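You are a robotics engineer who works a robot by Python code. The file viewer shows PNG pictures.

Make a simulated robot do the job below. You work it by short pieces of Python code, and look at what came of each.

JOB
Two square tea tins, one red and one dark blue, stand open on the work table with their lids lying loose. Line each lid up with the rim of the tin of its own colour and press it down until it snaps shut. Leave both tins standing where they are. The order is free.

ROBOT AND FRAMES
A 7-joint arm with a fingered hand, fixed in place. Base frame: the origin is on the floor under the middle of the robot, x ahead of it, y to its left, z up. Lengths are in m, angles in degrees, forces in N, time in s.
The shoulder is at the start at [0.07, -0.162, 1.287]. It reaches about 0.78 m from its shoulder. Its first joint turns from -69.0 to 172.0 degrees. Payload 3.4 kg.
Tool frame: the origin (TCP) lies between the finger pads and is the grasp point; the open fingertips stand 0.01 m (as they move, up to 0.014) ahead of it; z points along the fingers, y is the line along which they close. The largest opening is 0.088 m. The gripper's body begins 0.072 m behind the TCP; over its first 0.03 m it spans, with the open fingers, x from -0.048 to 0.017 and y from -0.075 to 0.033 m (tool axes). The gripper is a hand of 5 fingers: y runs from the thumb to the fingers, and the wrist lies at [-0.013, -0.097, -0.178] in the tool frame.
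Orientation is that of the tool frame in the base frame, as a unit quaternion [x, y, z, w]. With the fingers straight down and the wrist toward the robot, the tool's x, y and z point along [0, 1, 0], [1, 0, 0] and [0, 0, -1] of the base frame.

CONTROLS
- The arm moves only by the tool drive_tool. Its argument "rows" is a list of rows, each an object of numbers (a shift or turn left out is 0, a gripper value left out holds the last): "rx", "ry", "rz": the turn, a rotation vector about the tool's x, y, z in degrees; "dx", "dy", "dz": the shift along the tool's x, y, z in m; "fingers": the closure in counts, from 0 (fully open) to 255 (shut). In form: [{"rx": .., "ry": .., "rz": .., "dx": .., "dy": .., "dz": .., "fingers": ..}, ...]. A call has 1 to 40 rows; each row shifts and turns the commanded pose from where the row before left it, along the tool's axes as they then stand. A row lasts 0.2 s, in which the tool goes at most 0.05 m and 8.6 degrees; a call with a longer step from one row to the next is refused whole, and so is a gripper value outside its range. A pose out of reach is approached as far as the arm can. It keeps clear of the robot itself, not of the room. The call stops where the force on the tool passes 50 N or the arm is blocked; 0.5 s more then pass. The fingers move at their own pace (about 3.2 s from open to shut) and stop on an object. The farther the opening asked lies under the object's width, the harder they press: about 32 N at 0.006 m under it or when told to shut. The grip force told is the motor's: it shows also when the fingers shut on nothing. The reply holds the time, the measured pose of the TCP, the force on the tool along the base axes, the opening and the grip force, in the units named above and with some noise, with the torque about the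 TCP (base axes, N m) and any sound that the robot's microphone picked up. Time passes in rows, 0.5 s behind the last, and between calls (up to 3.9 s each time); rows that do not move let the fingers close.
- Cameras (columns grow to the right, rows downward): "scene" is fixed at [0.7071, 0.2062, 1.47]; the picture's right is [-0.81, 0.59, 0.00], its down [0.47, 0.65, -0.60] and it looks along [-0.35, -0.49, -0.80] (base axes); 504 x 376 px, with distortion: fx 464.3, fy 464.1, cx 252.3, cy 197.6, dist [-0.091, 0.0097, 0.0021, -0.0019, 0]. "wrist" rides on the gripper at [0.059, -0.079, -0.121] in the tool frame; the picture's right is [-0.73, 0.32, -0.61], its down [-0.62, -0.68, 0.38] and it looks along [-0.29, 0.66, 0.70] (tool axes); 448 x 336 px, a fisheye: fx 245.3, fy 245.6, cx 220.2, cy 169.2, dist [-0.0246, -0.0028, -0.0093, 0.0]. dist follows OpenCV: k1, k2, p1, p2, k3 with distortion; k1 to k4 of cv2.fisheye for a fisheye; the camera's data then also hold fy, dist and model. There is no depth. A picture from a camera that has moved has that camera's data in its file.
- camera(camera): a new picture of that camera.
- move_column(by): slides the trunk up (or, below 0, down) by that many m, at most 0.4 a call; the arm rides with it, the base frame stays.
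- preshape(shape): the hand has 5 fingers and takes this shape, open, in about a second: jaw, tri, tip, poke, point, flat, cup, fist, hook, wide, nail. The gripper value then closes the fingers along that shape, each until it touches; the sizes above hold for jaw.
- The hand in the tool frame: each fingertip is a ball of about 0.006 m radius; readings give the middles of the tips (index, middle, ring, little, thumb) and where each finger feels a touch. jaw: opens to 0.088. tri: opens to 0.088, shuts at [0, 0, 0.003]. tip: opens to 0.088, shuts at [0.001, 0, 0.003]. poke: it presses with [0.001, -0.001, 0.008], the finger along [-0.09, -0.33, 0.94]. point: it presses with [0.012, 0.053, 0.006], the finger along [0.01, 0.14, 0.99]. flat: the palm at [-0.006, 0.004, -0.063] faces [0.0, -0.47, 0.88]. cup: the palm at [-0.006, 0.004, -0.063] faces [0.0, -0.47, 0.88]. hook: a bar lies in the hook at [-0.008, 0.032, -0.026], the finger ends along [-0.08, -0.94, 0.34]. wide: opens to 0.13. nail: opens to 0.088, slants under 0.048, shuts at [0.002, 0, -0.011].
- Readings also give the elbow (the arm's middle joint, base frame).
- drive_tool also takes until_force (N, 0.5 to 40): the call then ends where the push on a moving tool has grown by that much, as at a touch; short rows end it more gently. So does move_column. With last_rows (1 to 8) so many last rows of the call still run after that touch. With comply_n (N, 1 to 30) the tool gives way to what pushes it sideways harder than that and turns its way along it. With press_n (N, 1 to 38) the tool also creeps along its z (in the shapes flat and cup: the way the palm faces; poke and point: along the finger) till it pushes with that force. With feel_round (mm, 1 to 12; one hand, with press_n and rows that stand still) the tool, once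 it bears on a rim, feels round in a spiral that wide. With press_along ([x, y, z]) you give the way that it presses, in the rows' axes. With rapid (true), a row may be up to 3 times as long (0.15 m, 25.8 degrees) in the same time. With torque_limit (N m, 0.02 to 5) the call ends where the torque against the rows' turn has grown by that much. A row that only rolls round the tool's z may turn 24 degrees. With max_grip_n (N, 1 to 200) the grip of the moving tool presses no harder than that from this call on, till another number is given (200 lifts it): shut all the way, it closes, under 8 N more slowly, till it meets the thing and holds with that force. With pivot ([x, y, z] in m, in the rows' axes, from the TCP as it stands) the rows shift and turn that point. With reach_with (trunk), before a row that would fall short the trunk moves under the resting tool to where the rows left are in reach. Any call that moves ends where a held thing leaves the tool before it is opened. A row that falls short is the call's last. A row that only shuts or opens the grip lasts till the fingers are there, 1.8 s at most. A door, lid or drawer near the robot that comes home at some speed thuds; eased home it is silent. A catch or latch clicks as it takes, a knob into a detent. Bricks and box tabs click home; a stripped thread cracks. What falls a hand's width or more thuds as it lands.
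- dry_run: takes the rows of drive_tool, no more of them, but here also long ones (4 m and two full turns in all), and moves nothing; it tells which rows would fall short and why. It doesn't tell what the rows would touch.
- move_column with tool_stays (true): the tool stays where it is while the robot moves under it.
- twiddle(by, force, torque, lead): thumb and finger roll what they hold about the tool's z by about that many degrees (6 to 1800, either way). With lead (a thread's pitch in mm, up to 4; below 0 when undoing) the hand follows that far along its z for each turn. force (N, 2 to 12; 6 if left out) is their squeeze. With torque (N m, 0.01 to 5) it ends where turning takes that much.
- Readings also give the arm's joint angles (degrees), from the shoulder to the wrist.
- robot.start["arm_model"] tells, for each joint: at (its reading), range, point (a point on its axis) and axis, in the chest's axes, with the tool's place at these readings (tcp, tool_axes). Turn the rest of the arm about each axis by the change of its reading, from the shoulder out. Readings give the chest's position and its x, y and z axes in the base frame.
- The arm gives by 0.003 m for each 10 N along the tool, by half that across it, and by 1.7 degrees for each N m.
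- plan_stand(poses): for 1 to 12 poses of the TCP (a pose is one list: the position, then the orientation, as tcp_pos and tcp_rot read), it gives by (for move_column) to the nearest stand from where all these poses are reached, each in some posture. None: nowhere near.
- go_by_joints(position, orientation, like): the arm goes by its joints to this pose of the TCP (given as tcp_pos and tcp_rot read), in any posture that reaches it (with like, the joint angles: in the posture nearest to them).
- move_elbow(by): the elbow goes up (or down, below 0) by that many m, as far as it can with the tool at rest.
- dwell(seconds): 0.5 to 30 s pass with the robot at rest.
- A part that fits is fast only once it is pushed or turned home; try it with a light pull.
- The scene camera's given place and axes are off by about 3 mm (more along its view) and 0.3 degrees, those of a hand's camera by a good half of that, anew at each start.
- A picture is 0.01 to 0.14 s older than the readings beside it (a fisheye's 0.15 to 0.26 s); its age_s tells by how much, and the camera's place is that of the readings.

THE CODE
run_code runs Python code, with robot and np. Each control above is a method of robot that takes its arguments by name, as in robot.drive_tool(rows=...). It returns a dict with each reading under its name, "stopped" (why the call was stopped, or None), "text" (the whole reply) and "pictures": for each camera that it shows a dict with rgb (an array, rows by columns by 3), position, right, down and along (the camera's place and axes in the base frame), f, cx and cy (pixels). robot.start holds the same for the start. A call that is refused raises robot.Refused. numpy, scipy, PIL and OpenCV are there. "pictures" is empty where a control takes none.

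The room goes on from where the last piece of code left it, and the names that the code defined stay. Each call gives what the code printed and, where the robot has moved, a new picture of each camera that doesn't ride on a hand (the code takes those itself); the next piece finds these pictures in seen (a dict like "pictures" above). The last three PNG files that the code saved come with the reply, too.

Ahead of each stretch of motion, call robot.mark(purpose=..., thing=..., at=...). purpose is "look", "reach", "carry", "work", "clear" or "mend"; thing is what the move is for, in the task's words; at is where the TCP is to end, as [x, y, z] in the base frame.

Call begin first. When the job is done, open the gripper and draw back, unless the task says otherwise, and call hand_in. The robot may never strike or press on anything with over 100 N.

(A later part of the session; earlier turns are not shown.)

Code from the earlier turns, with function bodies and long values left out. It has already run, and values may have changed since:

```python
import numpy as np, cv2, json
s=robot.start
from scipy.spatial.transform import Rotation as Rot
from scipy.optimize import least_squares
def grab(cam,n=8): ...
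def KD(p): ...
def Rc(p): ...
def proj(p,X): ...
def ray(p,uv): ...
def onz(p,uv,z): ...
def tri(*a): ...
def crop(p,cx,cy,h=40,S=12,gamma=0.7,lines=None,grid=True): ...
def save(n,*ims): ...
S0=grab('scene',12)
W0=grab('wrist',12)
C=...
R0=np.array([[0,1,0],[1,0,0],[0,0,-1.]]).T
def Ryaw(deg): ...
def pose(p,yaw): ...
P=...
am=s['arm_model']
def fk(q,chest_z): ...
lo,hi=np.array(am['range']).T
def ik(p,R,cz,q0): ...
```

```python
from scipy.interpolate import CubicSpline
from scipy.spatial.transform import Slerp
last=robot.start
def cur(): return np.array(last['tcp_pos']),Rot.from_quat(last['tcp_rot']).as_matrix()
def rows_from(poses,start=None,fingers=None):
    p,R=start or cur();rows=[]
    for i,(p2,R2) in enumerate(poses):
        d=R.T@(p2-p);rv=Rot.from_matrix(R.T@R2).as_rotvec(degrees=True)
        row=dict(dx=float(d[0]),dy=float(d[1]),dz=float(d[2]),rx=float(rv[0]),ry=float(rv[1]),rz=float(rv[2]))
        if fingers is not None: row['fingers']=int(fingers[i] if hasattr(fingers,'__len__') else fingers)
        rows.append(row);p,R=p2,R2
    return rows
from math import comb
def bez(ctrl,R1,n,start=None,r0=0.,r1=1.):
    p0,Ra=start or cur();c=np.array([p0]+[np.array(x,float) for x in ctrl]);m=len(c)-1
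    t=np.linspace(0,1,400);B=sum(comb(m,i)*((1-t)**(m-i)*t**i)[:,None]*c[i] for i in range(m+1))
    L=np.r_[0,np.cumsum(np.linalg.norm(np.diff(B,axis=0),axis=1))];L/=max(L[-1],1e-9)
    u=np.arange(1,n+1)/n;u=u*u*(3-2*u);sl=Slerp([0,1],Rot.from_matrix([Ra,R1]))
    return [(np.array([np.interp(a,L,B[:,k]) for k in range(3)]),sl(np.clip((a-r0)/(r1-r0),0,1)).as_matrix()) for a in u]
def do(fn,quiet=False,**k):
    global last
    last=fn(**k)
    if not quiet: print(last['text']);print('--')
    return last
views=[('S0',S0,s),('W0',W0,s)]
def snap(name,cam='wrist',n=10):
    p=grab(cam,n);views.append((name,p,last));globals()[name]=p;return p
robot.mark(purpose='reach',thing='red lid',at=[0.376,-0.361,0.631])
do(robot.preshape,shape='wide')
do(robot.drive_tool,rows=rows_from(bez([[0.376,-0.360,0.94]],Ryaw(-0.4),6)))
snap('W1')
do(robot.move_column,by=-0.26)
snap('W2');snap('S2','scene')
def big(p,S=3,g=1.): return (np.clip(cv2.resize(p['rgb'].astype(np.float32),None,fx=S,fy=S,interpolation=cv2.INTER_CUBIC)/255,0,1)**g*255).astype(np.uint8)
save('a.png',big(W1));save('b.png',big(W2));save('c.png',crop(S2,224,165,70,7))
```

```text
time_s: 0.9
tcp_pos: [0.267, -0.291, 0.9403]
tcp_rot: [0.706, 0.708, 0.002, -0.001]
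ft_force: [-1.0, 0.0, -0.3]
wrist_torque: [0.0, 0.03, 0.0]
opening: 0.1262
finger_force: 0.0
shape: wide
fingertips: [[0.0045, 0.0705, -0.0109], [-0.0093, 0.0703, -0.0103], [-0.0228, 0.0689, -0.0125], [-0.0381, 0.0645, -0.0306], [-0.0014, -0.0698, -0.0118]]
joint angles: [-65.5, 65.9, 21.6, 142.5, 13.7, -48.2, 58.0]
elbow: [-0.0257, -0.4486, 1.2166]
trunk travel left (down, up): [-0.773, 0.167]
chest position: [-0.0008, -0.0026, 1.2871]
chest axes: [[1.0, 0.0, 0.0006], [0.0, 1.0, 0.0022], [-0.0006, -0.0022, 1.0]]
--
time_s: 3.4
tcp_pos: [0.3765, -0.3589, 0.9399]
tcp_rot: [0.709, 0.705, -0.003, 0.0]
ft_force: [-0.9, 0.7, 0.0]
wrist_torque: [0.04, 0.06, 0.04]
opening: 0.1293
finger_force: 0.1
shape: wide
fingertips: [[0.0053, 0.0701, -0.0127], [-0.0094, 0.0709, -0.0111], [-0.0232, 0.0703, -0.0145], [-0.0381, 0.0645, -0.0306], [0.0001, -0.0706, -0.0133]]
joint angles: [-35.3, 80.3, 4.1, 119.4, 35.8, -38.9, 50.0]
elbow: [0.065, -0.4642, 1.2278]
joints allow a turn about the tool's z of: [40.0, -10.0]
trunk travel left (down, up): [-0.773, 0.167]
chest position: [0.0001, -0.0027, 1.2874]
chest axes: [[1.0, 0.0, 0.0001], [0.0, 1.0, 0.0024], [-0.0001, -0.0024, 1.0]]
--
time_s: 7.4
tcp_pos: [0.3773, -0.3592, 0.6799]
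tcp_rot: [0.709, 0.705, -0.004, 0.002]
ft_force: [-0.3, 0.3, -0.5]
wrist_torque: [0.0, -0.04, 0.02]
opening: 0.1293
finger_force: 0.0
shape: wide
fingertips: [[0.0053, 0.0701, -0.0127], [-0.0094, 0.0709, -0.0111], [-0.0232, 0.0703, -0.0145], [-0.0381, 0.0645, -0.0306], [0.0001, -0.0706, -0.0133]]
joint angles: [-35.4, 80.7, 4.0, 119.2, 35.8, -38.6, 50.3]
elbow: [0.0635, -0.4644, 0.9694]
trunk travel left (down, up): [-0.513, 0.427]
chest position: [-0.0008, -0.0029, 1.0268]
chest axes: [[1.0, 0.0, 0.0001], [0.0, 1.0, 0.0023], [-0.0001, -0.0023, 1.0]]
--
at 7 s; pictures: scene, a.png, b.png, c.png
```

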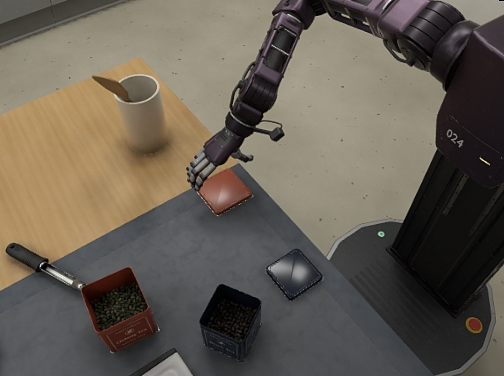

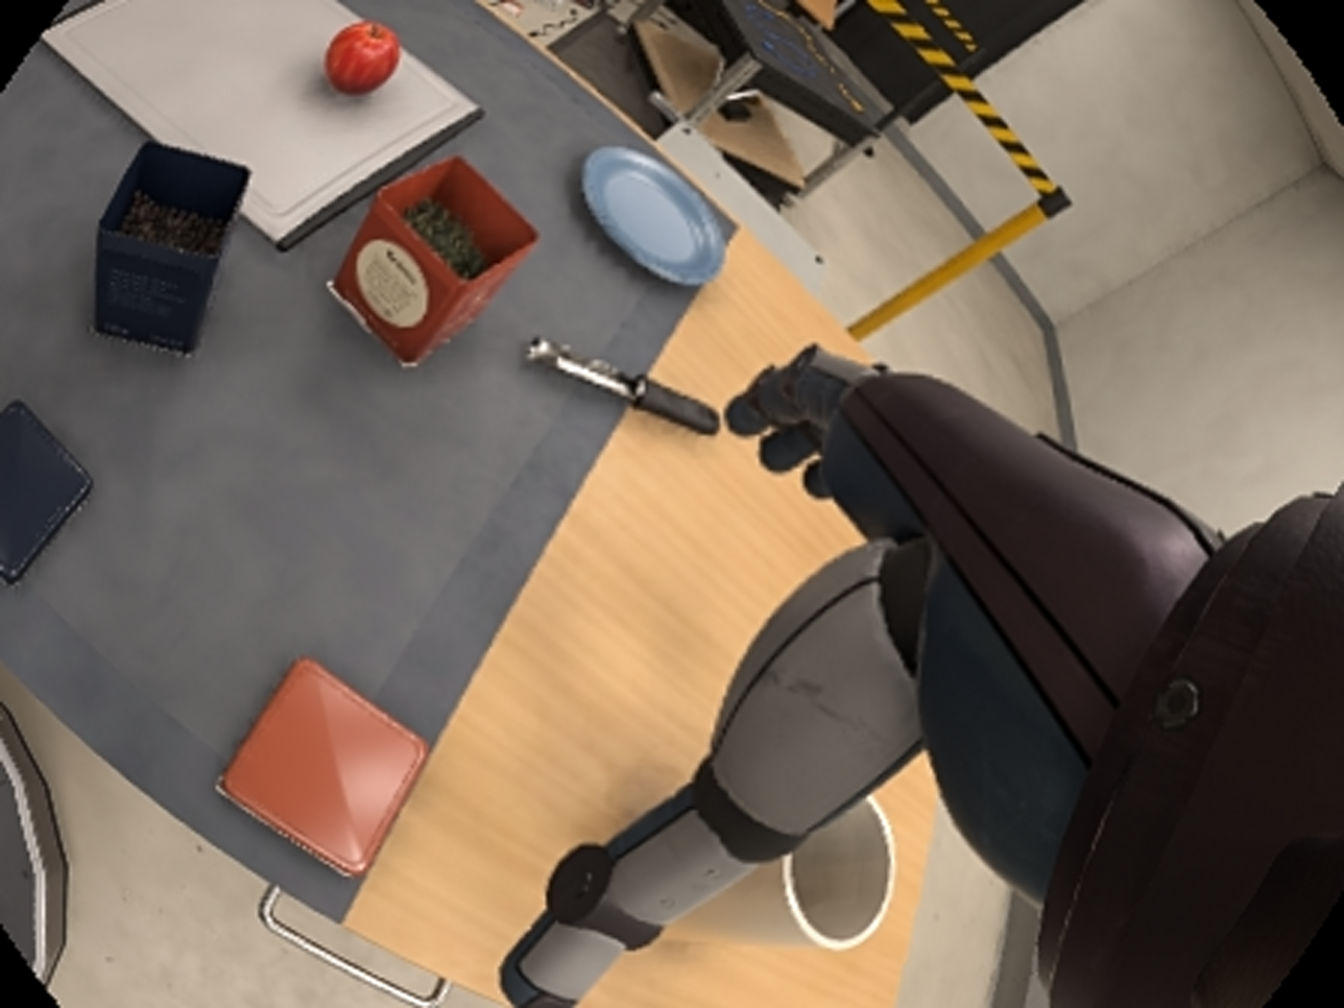

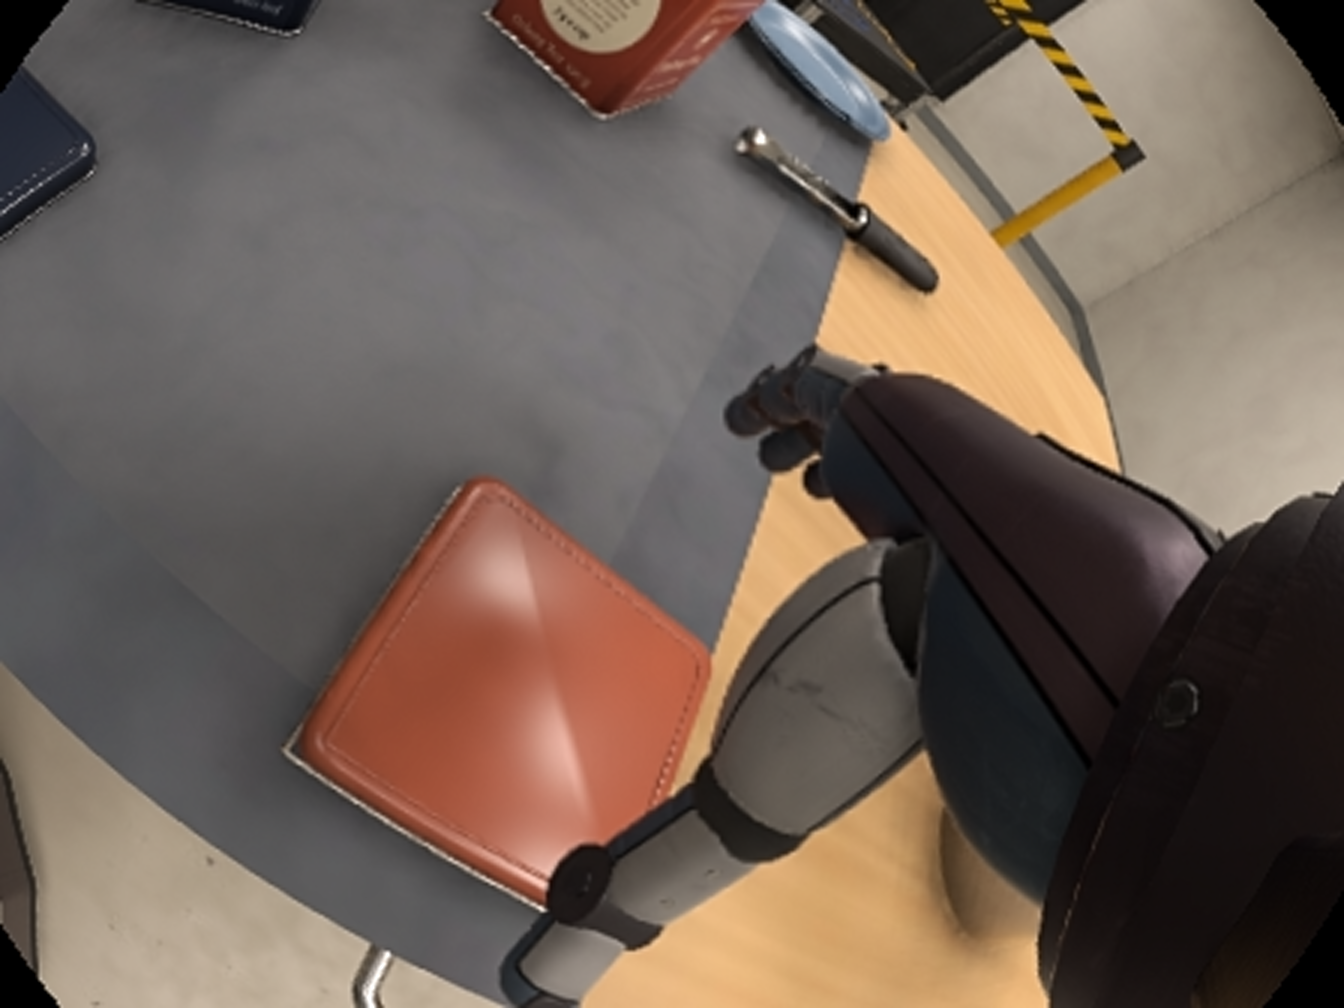

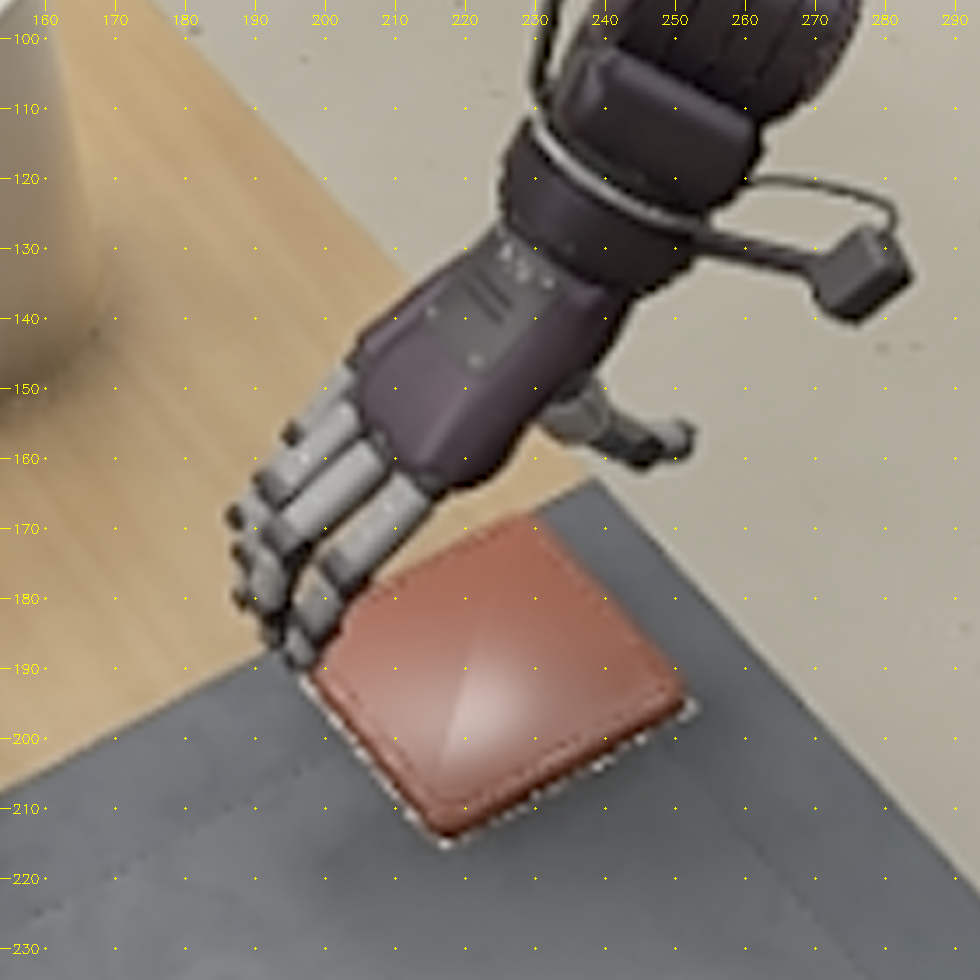

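```python
from scipy.ndimage import map_coordinates, gaussian_filter
def ring(a,r,n=14,nc=3):
    P=[];N=[]
    for k in range(4):
        Rk=Rot.from_euler('z',90*k,degrees=True).as_matrix()
        for t in np.linspace(-(a-r),a-r,n): P.append(Rk@[a,t,0]);N.append(Rk@[1,0,0])
        for t in np.radians(np.linspace(0,90,nc+2)[1:-1]): P.append(Rk@[a-r+r*np.cos(t),a-r+r*np.sin(t),0]);N.append(Rk@[np.cos(t),np.sin(t),0])
    return np.array(P),np.array(N)
_Pa,_N=ring(1,0);_Pr=ring(1,1)[0]-_Pa
def ringw(x,y,z,yaw,a,r):
    c,s_=np.cos(np.radians(yaw)),np.sin(np.radians(yaw));Rz=np.array([[c,-s_,0],[s_,c,0],[0,0,1]])
    return (_Pa*a+_Pr*r)@Rz.T+[x,y,z],_N@Rz.T
G=dict(zt=0.6225,
 rl_x=.3761,rl_y=-.363,rl_w=-0.4,rl_ab=.048,rl_at=.0465,rl_h=.011,
 bl_x=.3779,bl_y=-.1054,bl_w=0.,bl_ab=.0425,bl_at=.041,bl_h=.009,
 rt_x=.7009,rt_y=-.2122,rt_w=-6.8,rt_a=.0462,rt_z=.7244,rt_ab=.048,
 bt_x=.55,bt_y=-.0751,bt_w=30.5,bt_a=.0405,bt_z=.7213,bt_ab=.042,r=.006,th=.001)
for c in 'sw':
    for k in('tx','ty','tz','rx','ry','rz'): G[c+k]=0.
def corr(p,G):
    c='w' if p['model']=='fisheye' else 's';q=dict(p);R=Rc(p)
    q['position']=p['position']+R.T@[G[c+'tx'],G[c+'ty'],G[c+'tz']]
    R2=Rot.from_rotvec([G[c+'rx'],G[c+'ry'],G[c+'rz']],degrees=True).as_matrix()@R
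    q['right'],q['down'],q['along']=R2;return q
def feat(G,o,f):
    x,y,w=G[o+'_x'],G[o+'_y'],G[o+'_w']
    if f=='bead': return ringw(x,y,G['zt']+.001,w,G[o+'_ab'],G['r']+.001)
    if f=='top': return ringw(x,y,G['zt']+G[o+'_h'],w,G[o+'_at'],G['r'])
    if f=='out': return ringw(x,y,G[o+'_z'],w,G[o+'_a'],G['r'])
    if f=='in': return ringw(x,y,G[o+'_z'],w,G[o+'_a']-G['th'],G['r']-G['th'])
cl=lambda P:np.vstack([P,P[:1]])
def show(p,o,G,h=None,px=600,gamma=.65,draw=True):
    q=corr(p,G);L=[cl(feat(G,o,f)[0]) for f in(('bead','top') if o[1]=='l' else('bead','out'))]
    uv=proj(q,np.vstack(L));c=(uv.min(0)+uv.max(0))/2;h=h or int((uv.max(0)-uv.min(0)).max()/2+6)
    return cv2.resize(crop(q,c[0],c[1],h,max(1,int(round(px/2/h))),gamma,L if draw else None),(px,px),interpolation=cv2.INTER_CUBIC)
save('a.png',show(W2,'rl',G,px=900),show(W2,'rl',G,px=900,draw=False))
save('b.png',show(W1,'rl',G),show(W1,'rt',G),show(W1,'bt',G))
save('c.png',show(S0,'rl',G),show(S0,'rt',G),show(S0,'bt',G))
```

```text
at 7 s; pictures: a.png, b.png, c.png
```

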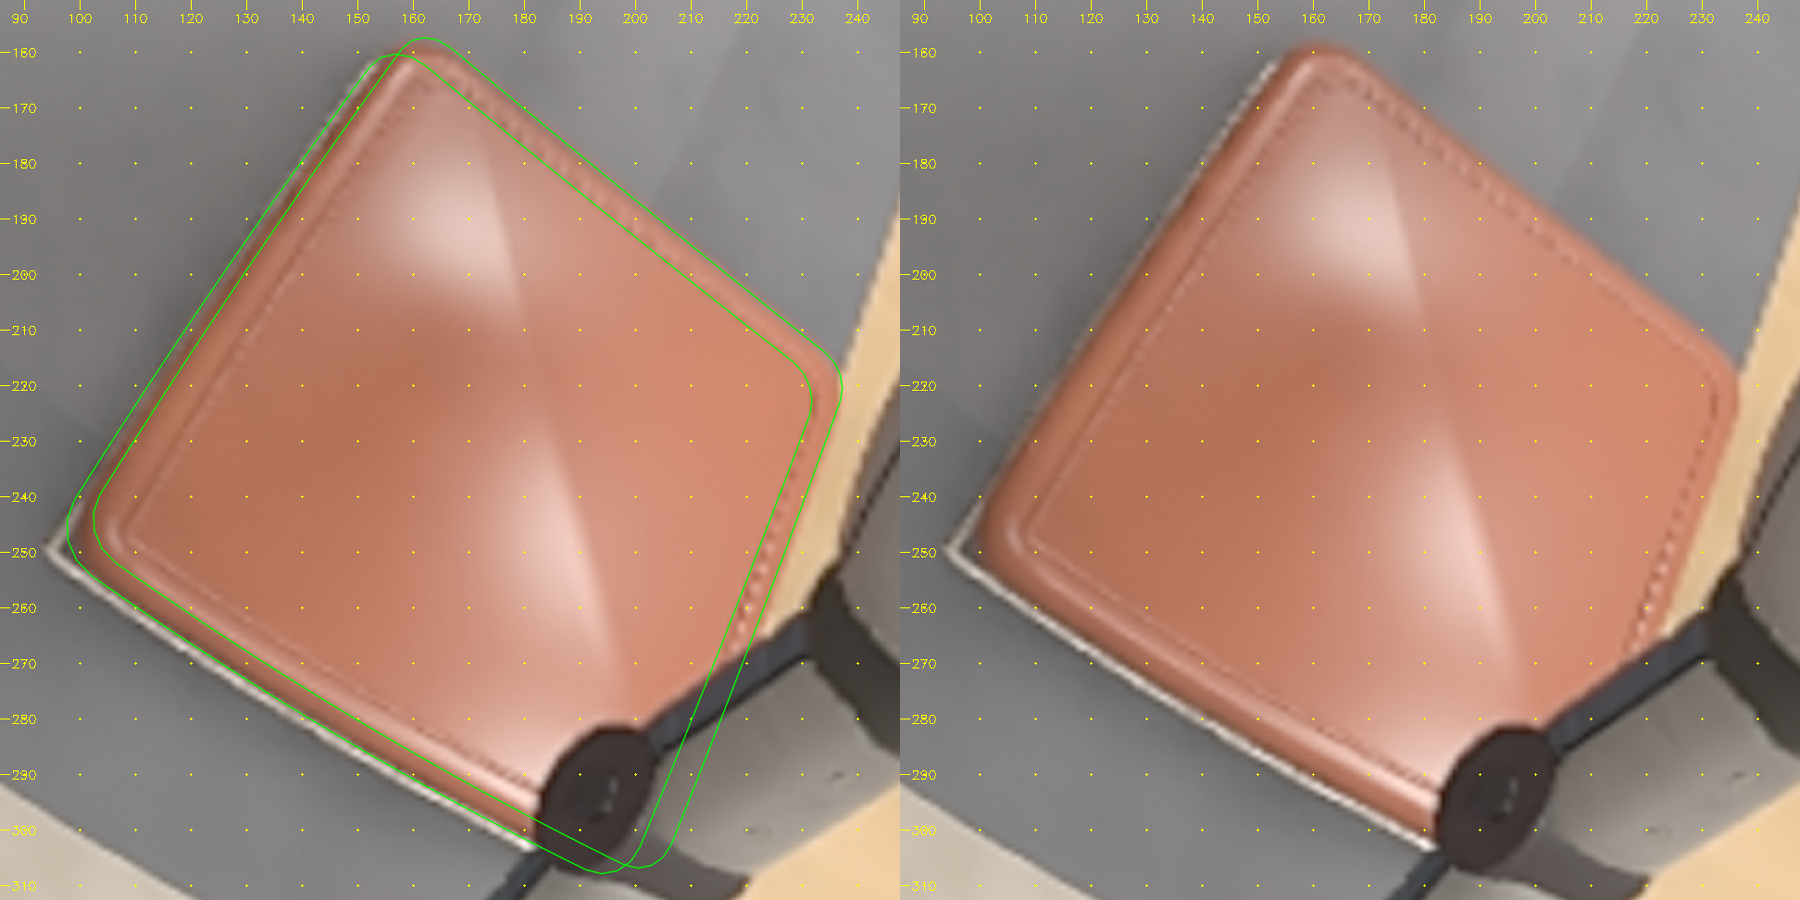

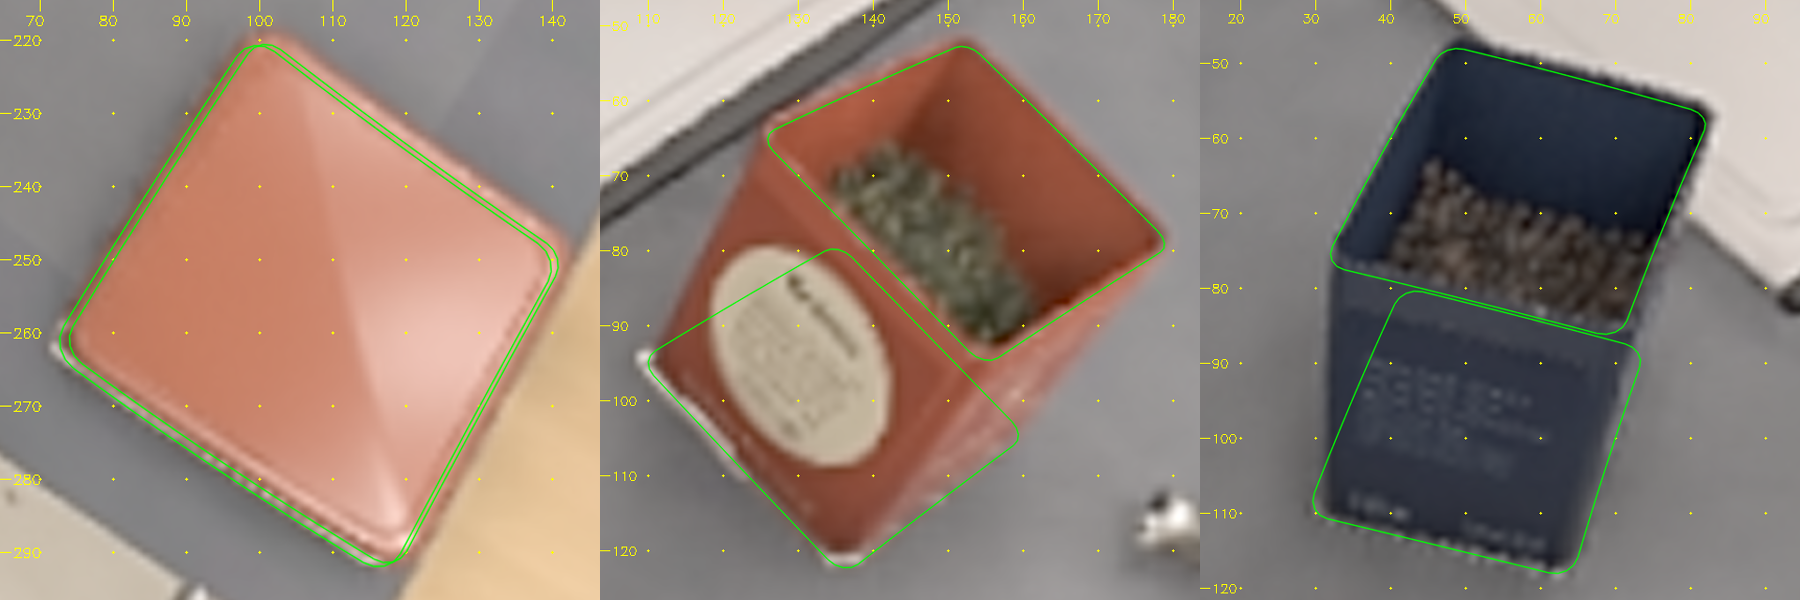

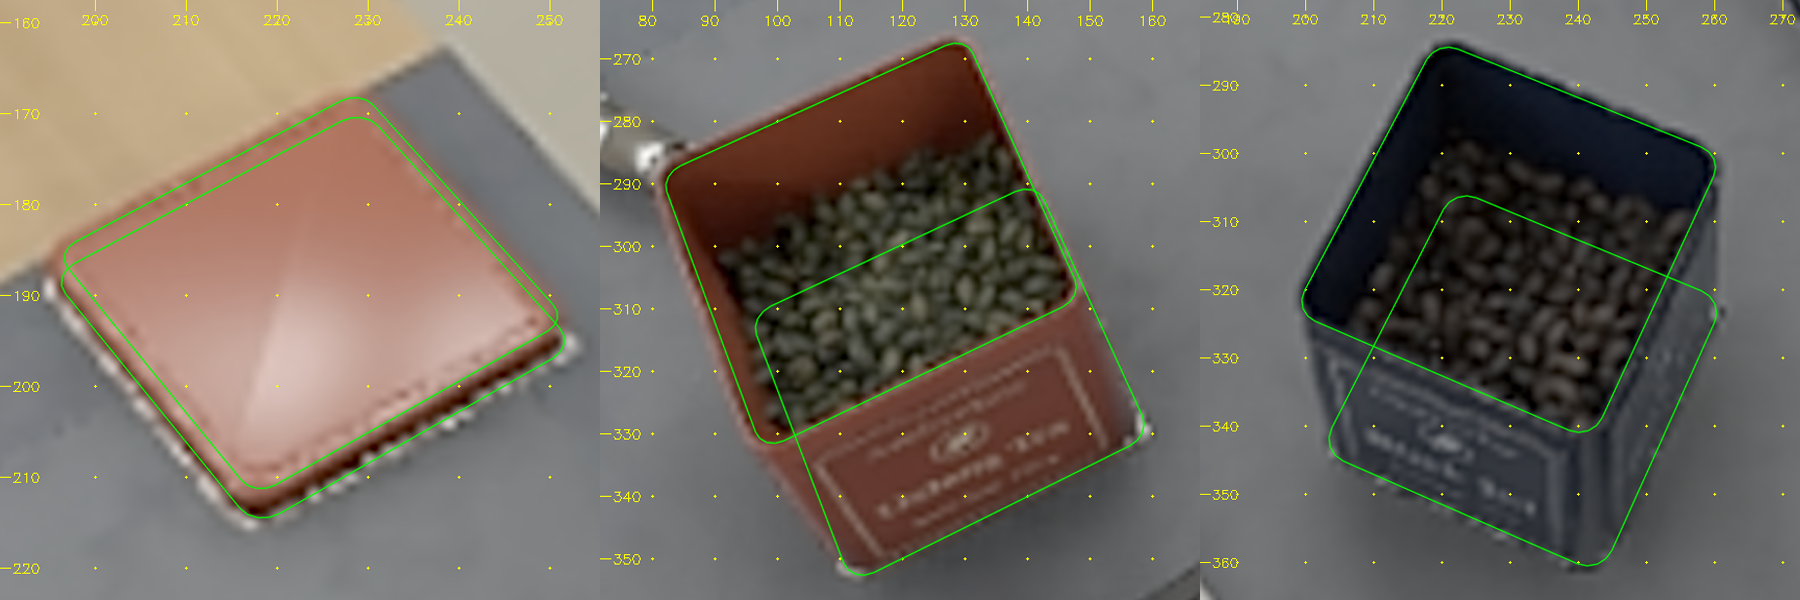

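```python
_side=np.array([(i%17)<14 for i in range(68)])
def feat(G,o,f):
    x,y,w=G[o+'_x'],G[o+'_y'],G[o+'_w']
    if f=='bead': return ringw(x,y,G['zt']+.001,w,G[o+'_ab'],.002)
    if f=='top': return ringw(x,y,G['zt']+G[o+'_h'],w,G[o+'_ab']-G['db'],G['r'])
    if f=='out': return ringw(x,y,G[o+'_z'],w,G[o+'_a'],G['r'])
    if f=='in': return ringw(x,y,G[o+'_z'],w,G[o+'_a']-G['th'],G['r']-G['th'])
G['db']=.0012;G['rl_ab']=.049;G['rt_a']=.0472
def corr(p,G):
    c='w' if p['model']=='fisheye' else 's';q=dict(p);R=Rc(p);n=p.get('name','')
    t=np.array([G[c+k]+G.get(n+k,0) for k in('tx','ty','tz')]);rv=np.array([G[c+k]+G.get(n+k,0) for k in('rx','ry','rz')])
    q['position']=p['position']+R.T@t
    q['right'],q['down'],q['along']=Rot.from_rotvec(rv,degrees=True).as_matrix()@R;return q
for n,p,_ in views: p['name']=n
def snap(name,cam='wrist',n=10):
    p=grab(cam,n);p['name']=name;p['tcp']=cur();views.append((name,p,last));globals()[name]=p;return p
def search(q,P,N,kind,rng,sel):
    uv=proj(q,P);T=np.cross([0,0,1.],N);t=proj(q,P+T*1e-4)-uv;t/=np.linalg.norm(t,axis=1)[:,None];n=np.c_[-t[:,1],t[:,0]]
    ss=np.arange(-rng-2,rng+2.01,.1);out=[];H,W_=q['rgb'].shape[:2]
    for i in np.where(sel)[0]:
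        if not(4<uv[i,0]<W_-5 and 4<uv[i,1]<H-5): continue
        pts=uv[i]+ss[:,None,None]*n[i]+np.linspace(-1.5,1.5,7)[None,:,None]*t[i]
        pr=np.stack([map_coordinates(q['rgb'][...,c],[pts[...,1],pts[...,0]],order=1).mean(1) for c in range(3)],1)
        if kind=='ridge': sc_=-gaussian_filter(pr.mean(1),5,order=2)*100;thr=4
        else: sc_=np.linalg.norm(gaussian_filter(pr,(4,0),order=(1,0)),axis=1)*10;thr=8
        m=np.abs(ss)<=rng;j=np.argmax(np.where(m,sc_,-1e9))
        if sc_[j]>thr and abs(ss[j])<rng-.05: out.append((i,uv[i]+ss[j]*n[i],n[i]))
    return out
def measure(G,use,rng):
    M=[]
    for p,o,*ex in use:
        q=corr(p,G)
        for f in(('bead','top') if o[1]=='l' else('bead','out','in')):
            P,N=feat(G,o,f);v=q['position']-P;fa=(v*N).sum(1)/np.linalg.norm(v,axis=1)
            sel={'bead':(fa>.08)&_side,'top':fa<-.2,'out':fa<-.05,'in':fa>.05}[f]
            if ex: sel=sel&ex[0](proj(q,P),f)
            r=search(q,P,N,'ridge' if f=='bead' else 'edge',rng,sel)
            if r: M.append((p,o,f,np.array([a[0] for a in r]),np.array([a[1] for a in r]),np.array([a[2] for a in r])))
    return M
def resid(G,M):
    Q={};out=[]
    for p,o,f,i,uv,n in M:
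        if id(p) not in Q: Q[id(p)]=corr(p,G)
        out.append(((proj(Q[id(p)],feat(G,o,f)[0][i])-uv)*n).sum(1))
    return out
def bundle(G,use,rngs=(2.5,1.5,1.2)):
    G=dict(G);pri={'db':(.0012,.0005),'th':(.0015,.001)}
    for k in 'xyz':
        pri['st'+k]=(0,.003 if k=='z' else .002);pri['sr'+k]=(0,.2);pri['wt'+k]=(0,.0017 if k=='z' else .0012);pri['wr'+k]=(0,.12)
        for u in use:
            if u[0]['model']=='fisheye':
                n=u[0]['name'];pri[n+'t'+k]=(0,.0002);pri[n+'r'+k]=(0,.04);G.setdefault(n+'t'+k,0.);G.setdefault(n+'r'+k,0.)
    objs={u[1] for u in use};keys=[k for k in G if(k in pri or k in('zt','r') or k.split('_')[0] in objs)]
    sc_=np.array([1. if(k.endswith('_w') or k[-2:] in('rx','ry','rz')) else .005 for k in keys])
    for rng in rngs:
        M=measure(G,use,rng);x0=np.array([G[k] for k in keys])
        def f(x):
            g=dict(G);g.update(zip(keys,x0+x*sc_));r=np.concatenate(resid(g,M))
            r=np.sign(r)*np.sqrt(np.log1p((r/.3)**2))*.3
            return np.r_[r/.6,[(g[k]-m)/sd for k,(m,sd) in pri.items()]]
        r=least_squares(f,np.zeros(len(keys)),max_nfev=15);G.update(zip(keys,x0+r.x*sc_))
    sd=np.sqrt(np.diag(np.linalg.pinv(r.jac.T@r.jac)))*sc_
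    print(' '.join(f'{k}={G[k]:.4f}({e:.4f})' for k,e in zip(keys,sd) if k[0] not in 'WS'))
    print(' | '.join(f"{m[0]['name']} {m[1]} {m[2]} n{len(x)} {np.median(np.abs(x)):.2f}" for m,x in zip(M,resid(G,M))))
    return G
use=[(p,o) for p in(S0,W0,W1) for o in('rl','bl','rt','bt')]+[(W2,'rl',lambda uv,f:~((uv[:,0]>178)&(uv[:,1]>260))),(W2,'bl'),(W2,'rt'),(W2,'bt')]
G=bundle(G,use)
save('a.png',show(W2,'rl',G,px=700),show(S0,'bl',G,px=700))
save('b.png',show(W1,'rl',G),show(W1,'rt',G),show(W1,'bt',G))
save('c.png',show(S0,'rl',G),show(S0,'rt',G),show(S0,'bt',G))
```

```text
code8:63: RuntimeWarning: invalid value encountered in sqrt
  sd=np.sqrt(np.diag(np.linalg.pinv(r.jac.T@r.jac)))*sc_
zt=0.6188(0.0015) rl_x=0.3782(0.0014) rl_y=-0.3659(0.0013) rl_w=0.1549(0.2222) rl_ab=0.0503(0.0004) rl_at=29.9377(0.0000) rl_h=0.0086(0.0010) bl_x=0.3795(0.0014) bl_y=-0.1044(0.0012) bl_w=-0.0654(0.3322) bl_ab=0.0447(0.0003) bl_at=58.0797(nan) bl_h=0.0065(0.0011) rt_x=0.7030(0.0015) rt_y=-0.2114(0.0013) rt_w=-7.1789(0.3147) rt_a=0.0467(0.0003) rt_z=0.7252(0.0015) rt_ab=0.0470(0.0005) bt_x=0.5518(0.0014) bt_y=-0.0747(0.0012) bt_w=30.6575(0.3260) bt_a=0.0410(0.0003) bt_z=0.7228(0.0015) bt_ab=0.0420(0.0004) r=0.0091(0.0006) th=0.0006(0.0004) stx=-0.0015(0.0016) sty=0.0010(0.0016) stz=0.0016(0.0020) srx=0.0635(0.0897) sry=-0.0109(0.0993) srz=0.0686(0.1325) wtx=-0.0001(0.0011) wty=0.0000(0.0011) wtz=-0.0014(0.0015) wrx=-0.0543(0.0745) wry=-0.1310(0.0789) wrz=0.0697(0.0861) db=0.0011(0.0004)
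S0 rl bead n28 0.20 | S0 rl top n32 0.19 | S0 bl bead n27 0.10 | S0 bl top n28 0.10 | S0 rt bead n9 0.55 | S0 rt out n34 0.19 | S0 rt in n20 0.24 | S0 bt bead n24 0.65 | S0 bt out n34 0.08 | S0 bt in n32 0.20 | W0 rl bead n27 0.49 | W0 rl top n34 0.13 | W0 bl bead n28 0.21 | W0 bl top n28 0.10 | W0 rt bead n14 0.20 | W0 rt out n34 0.12 | W0 rt in n34 0.28 | W0 bt bead n14 0.20 | W0 bt out n34 0.11 | W0 bt in n18 0.19 | W1 rl top n24 0.08 | W1 bl bead n14 0.26 | W1 bl top n16 0.14 | W1 rt bead n22 0.25 | W1 rt out n35 0.21 | W1 rt in n33 0.18 | W1 bt bead n14 0.10 | W1 bt out n34 0.09 | W1 bt in n30 0.29 | W2 rl bead n17 0.20 | W2 rl top n24 0.11 | W2 bl bead n6 0.09 | W2 bl top n15 0.10 | W2 rt bead n28 0.18 | W2 bt bead n8 0.05
at 7 s; pictures: a.png, b.png, c.png
```

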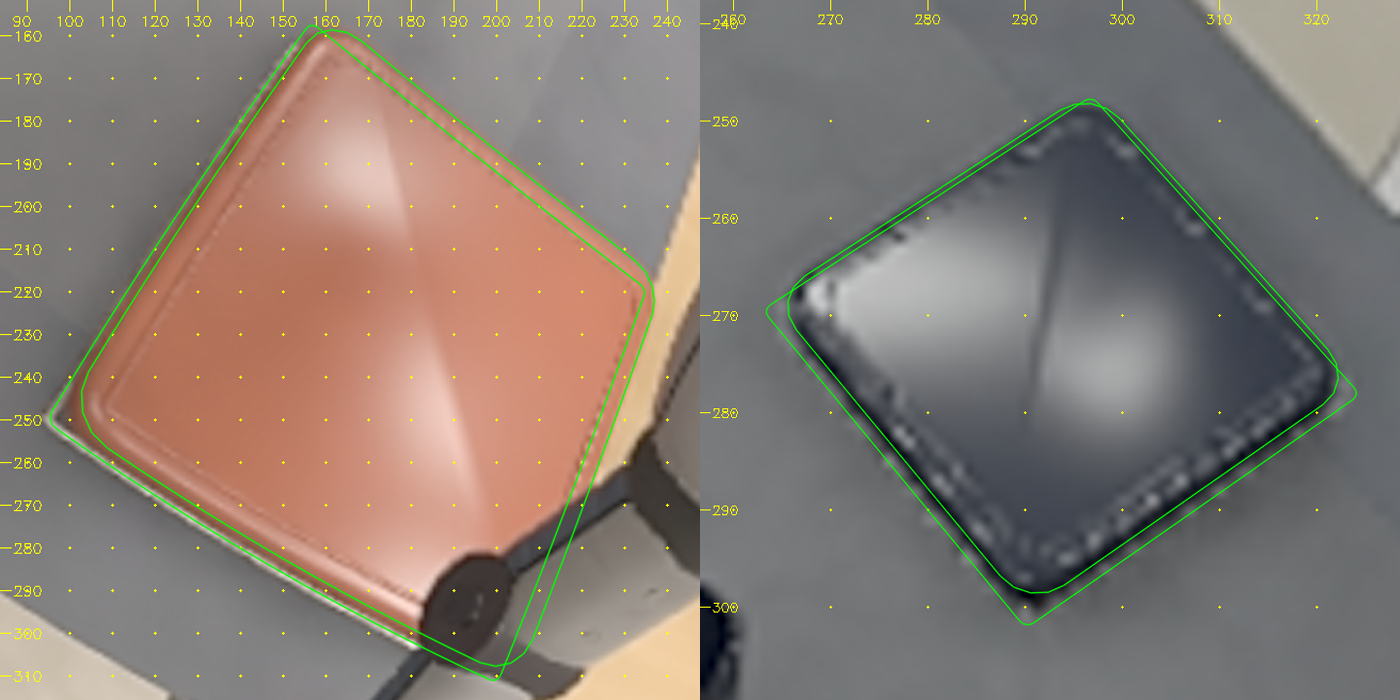

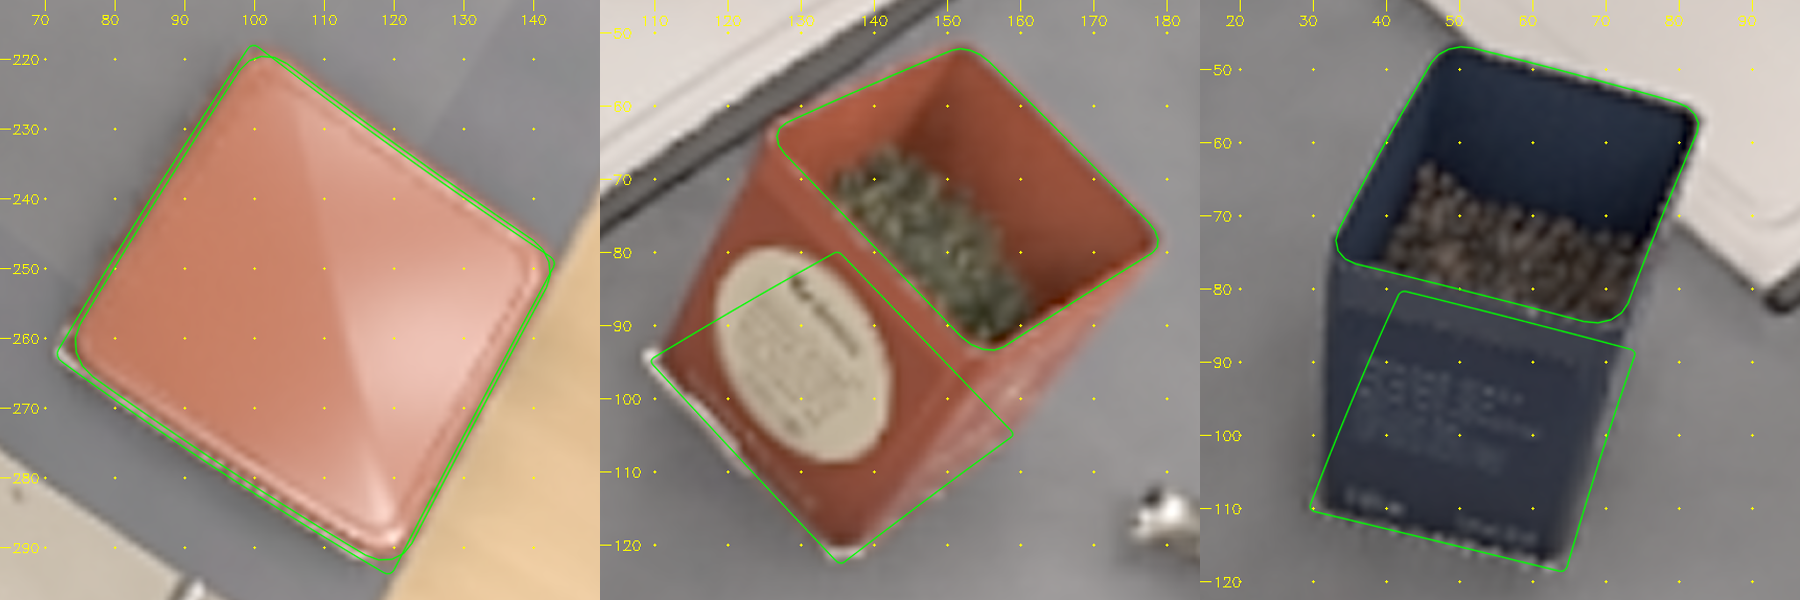

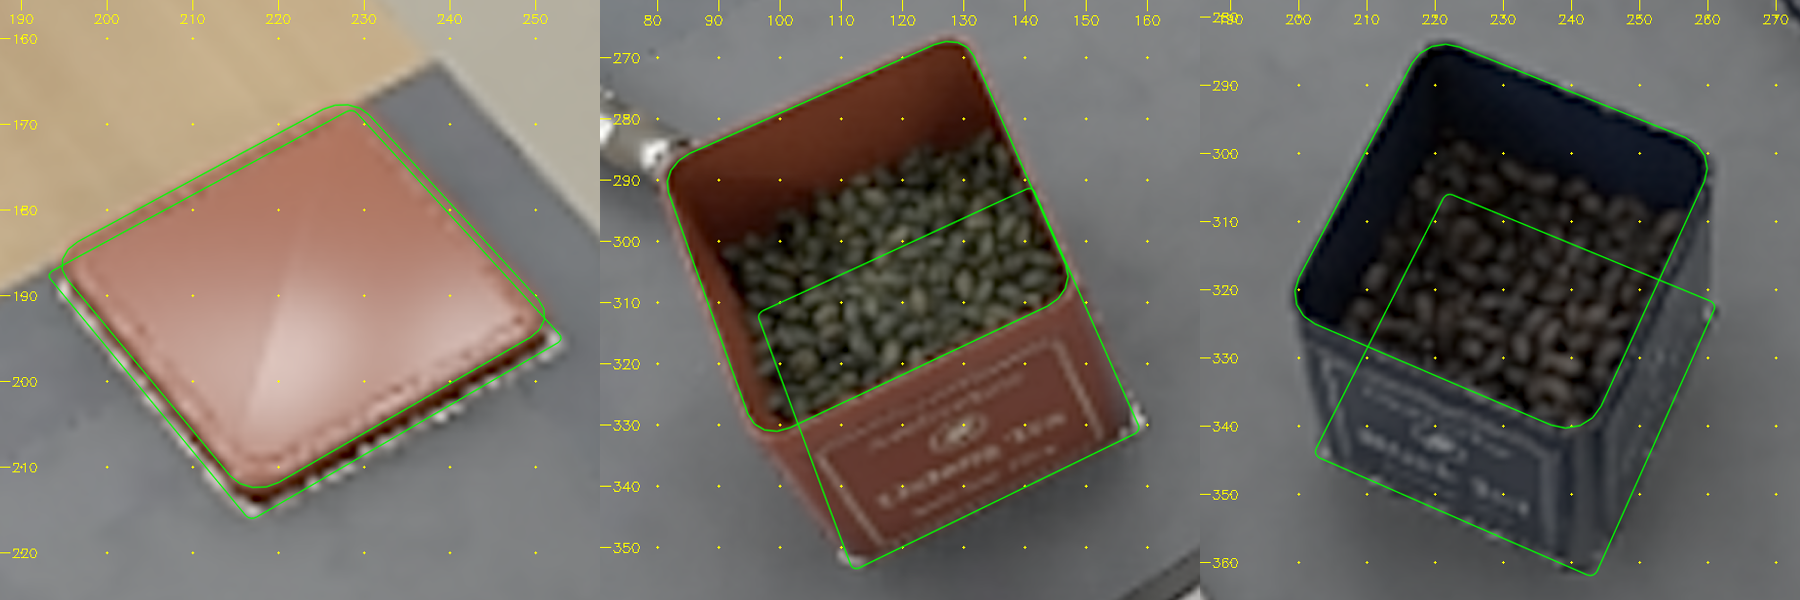

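```python
G.pop('rl_at');G.pop('bl_at')
robot.mark(purpose='reach',thing='red lid',at=[0.378,-0.364,0.626])
do(robot.drive_tool,rows=rows_from(bez([[0.378,-0.364,0.634]],Ryaw(0.1),4),fingers=40))
snap('W3');snap('S3','scene')
save('a.png',big(W3));save('b.png',show(W3,'rl',G,px=800),show(S3,'rl',G,px=800,h=50))
```

```text
time_s: 9.4
tcp_pos: [0.3777, -0.3629, 0.6336]
tcp_rot: [0.706, 0.708, 0.001, -0.002]
ft_force: [-0.7, 0.3, 0.4]
wrist_torque: [-0.01, 0.01, 0.01]
opening: 0.1087
finger_force: 0.0
shape: wide
fingertips: [[0.0049, 0.0607, -0.0042], [-0.0092, 0.0607, -0.0026], [-0.0226, 0.0611, -0.007], [-0.0363, 0.0563, -0.0233], [-0.0001, -0.0613, -0.0053]]
joint angles: [-22.4, 72.9, -10.4, 111.8, 33.9, -35.6, 43.6]
elbow: [0.0601, -0.4565, 0.9295]
joints allow a turn about the tool's z of: [50.0, -10.0]
trunk travel left (down, up): [-0.513, 0.427]
chest position: [-0.0008, -0.003, 1.0268]
chest axes: [[1.0, 0.0, 0.0001], [0.0, 1.0, 0.0024], [-0.0001, -0.0024, 1.0]]
--
at 9 s; pictures: scene, a.png, b.png
```

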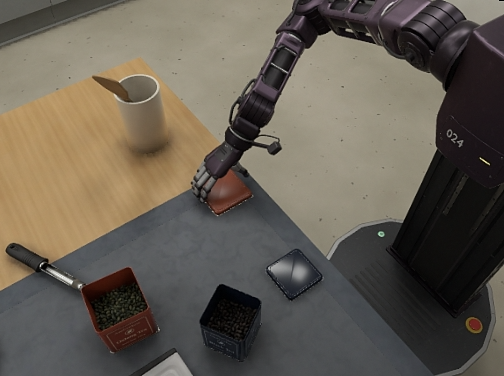

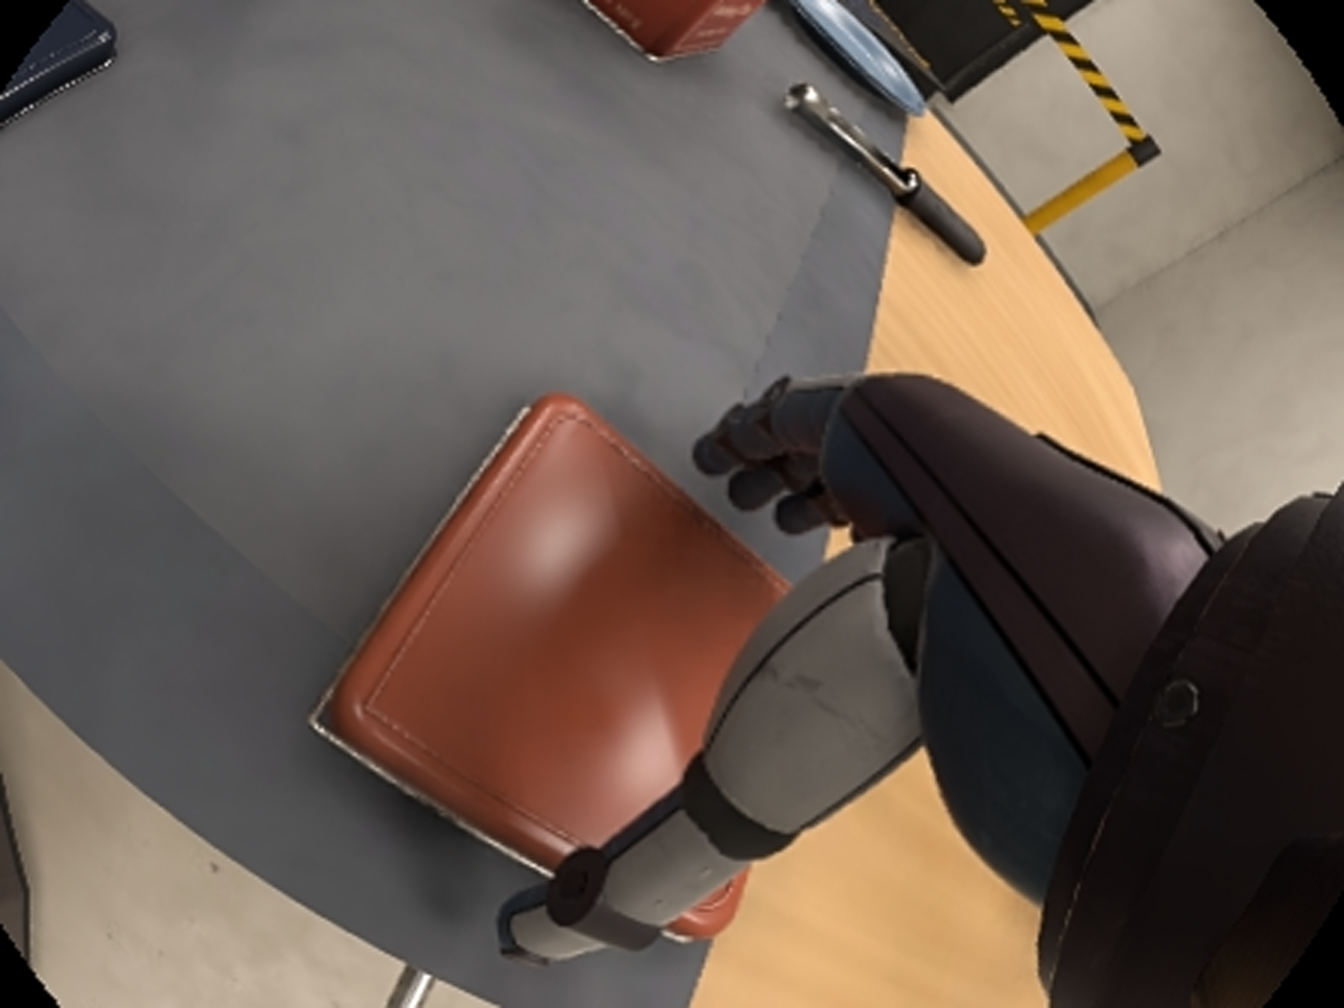

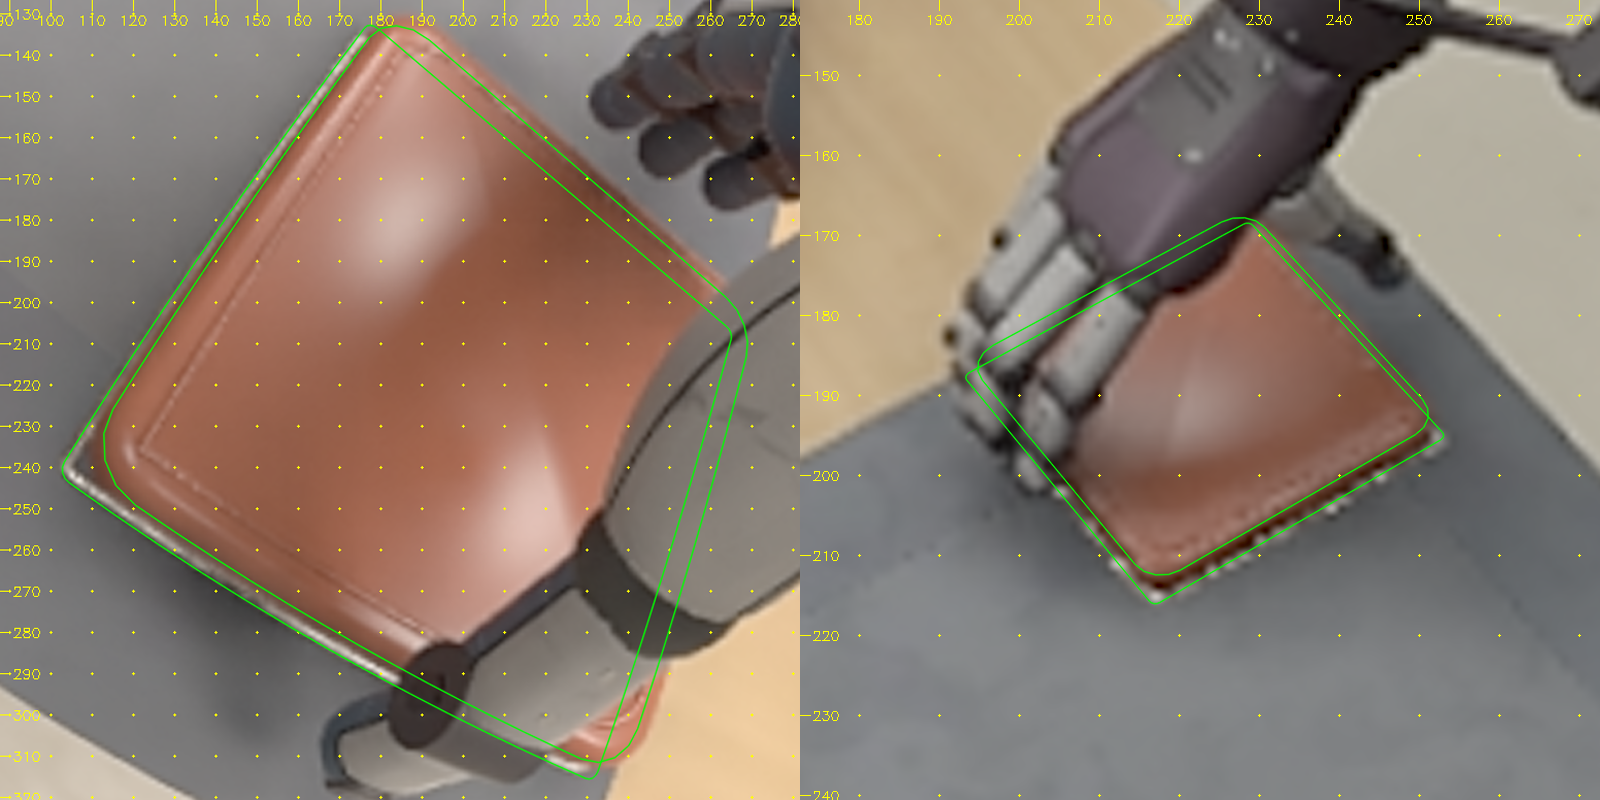

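```python
use+=[(W3,'rl',lambda uv,f:~(((uv[:,0]>182)&(uv[:,1]>196))&~((uv[:,0]>236)&(uv[:,1]>293))))]
G['rl_h']=.011;G['zt']=.621
G=bundle(G,use,(3,2.5,1.5,1.2))
save('b.png',show(W3,'rl',G,px=700),show(W2,'rl',G,px=700))
q=corr(W3,G);p,R=cur();print(proj(q,np.array(last['fingertips'])@R.T+p),proj(W3,np.array(last['fingertips'])@R.T+p))
save('a.png',crop(W3,250,160,30,12))
```

```text
zt=0.6196(0.0015) rl_x=0.3782(0.0014) rl_y=-0.3654(0.0013) rl_w=0.1038(0.2133) rl_ab=0.0498(0.0003) rl_h=0.0099(0.0009) bl_x=0.3794(0.0014) bl_y=-0.1047(0.0012) bl_w=-0.0912(0.3274) bl_ab=0.0447(0.0003) bl_h=0.0066(0.0010) rt_x=0.7026(0.0015) rt_y=-0.2115(0.0013) rt_w=-7.1461(0.3119) rt_a=0.0467(0.0003) rt_z=0.7260(0.0015) rt_ab=0.0468(0.0005) bt_x=0.5515(0.0014) bt_y=-0.0749(0.0012) bt_w=30.6121(0.3263) bt_a=0.0409(0.0003) bt_z=0.7235(0.0015) bt_ab=0.0420(0.0004) r=0.0090(0.0006) th=0.0006(0.0004) stx=-0.0014(0.0016) sty=0.0010(0.0016) stz=0.0020(0.0019) srx=0.0333(0.0881) sry=-0.0169(0.0985) srz=0.0491(0.1318) wtx=-0.0000(0.0011) wty=0.0000(0.0011) wtz=-0.0015(0.0015) wrx=-0.0892(0.0707) wry=-0.1515(0.0758) wrz=0.0737(0.0855) db=0.0011(0.0004)
S0 rl bead n28 0.12 | S0 rl top n32 0.20 | S0 bl bead n27 0.12 | S0 bl top n28 0.10 | S0 rt bead n9 0.55 | S0 rt out n34 0.21 | S0 rt in n20 0.21 | S0 bt bead n25 0.68 | S0 bt out n34 0.11 | S0 bt in n32 0.19 | W0 rl bead n27 0.40 | W0 rl top n34 0.10 | W0 bl bead n28 0.18 | W0 bl top n28 0.09 | W0 rt bead n14 0.20 | W0 rt out n34 0.15 | W0 rt in n34 0.25 | W0 bt bead n14 0.21 | W0 bt out n34 0.11 | W0 bt in n18 0.20 | W1 rl top n27 0.11 | W1 bl bead n14 0.26 | W1 bl top n16 0.17 | W1 rt bead n23 0.22 | W1 rt out n35 0.19 | W1 rt in n33 0.18 | W1 bt bead n14 0.11 | W1 bt out n34 0.10 | W1 bt in n29 0.29 | W2 rl bead n17 0.25 | W2 rl top n23 0.12 |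 W2 bl bead n6 0.02 | W2 bl top n15 0.11 | W2 rt bead n28 0.15 | W2 bt bead n7 0.08 | W3 rl bead n8 0.13 | W3 rl top n19 0.89
[[235.4579 148.3291]
 [246.5576 160.5829]
 [261.659  168.5178]
 [286.6362 175.52  ]
 [176.3309 303.1635]] [[235.8532 148.1104]
 [247.0613 160.4475]
 [262.2909 168.4267]
 [287.4775 175.4699]
 [176.1664 304.6771]]
at 9 s; pictures: b.png, a.png
```

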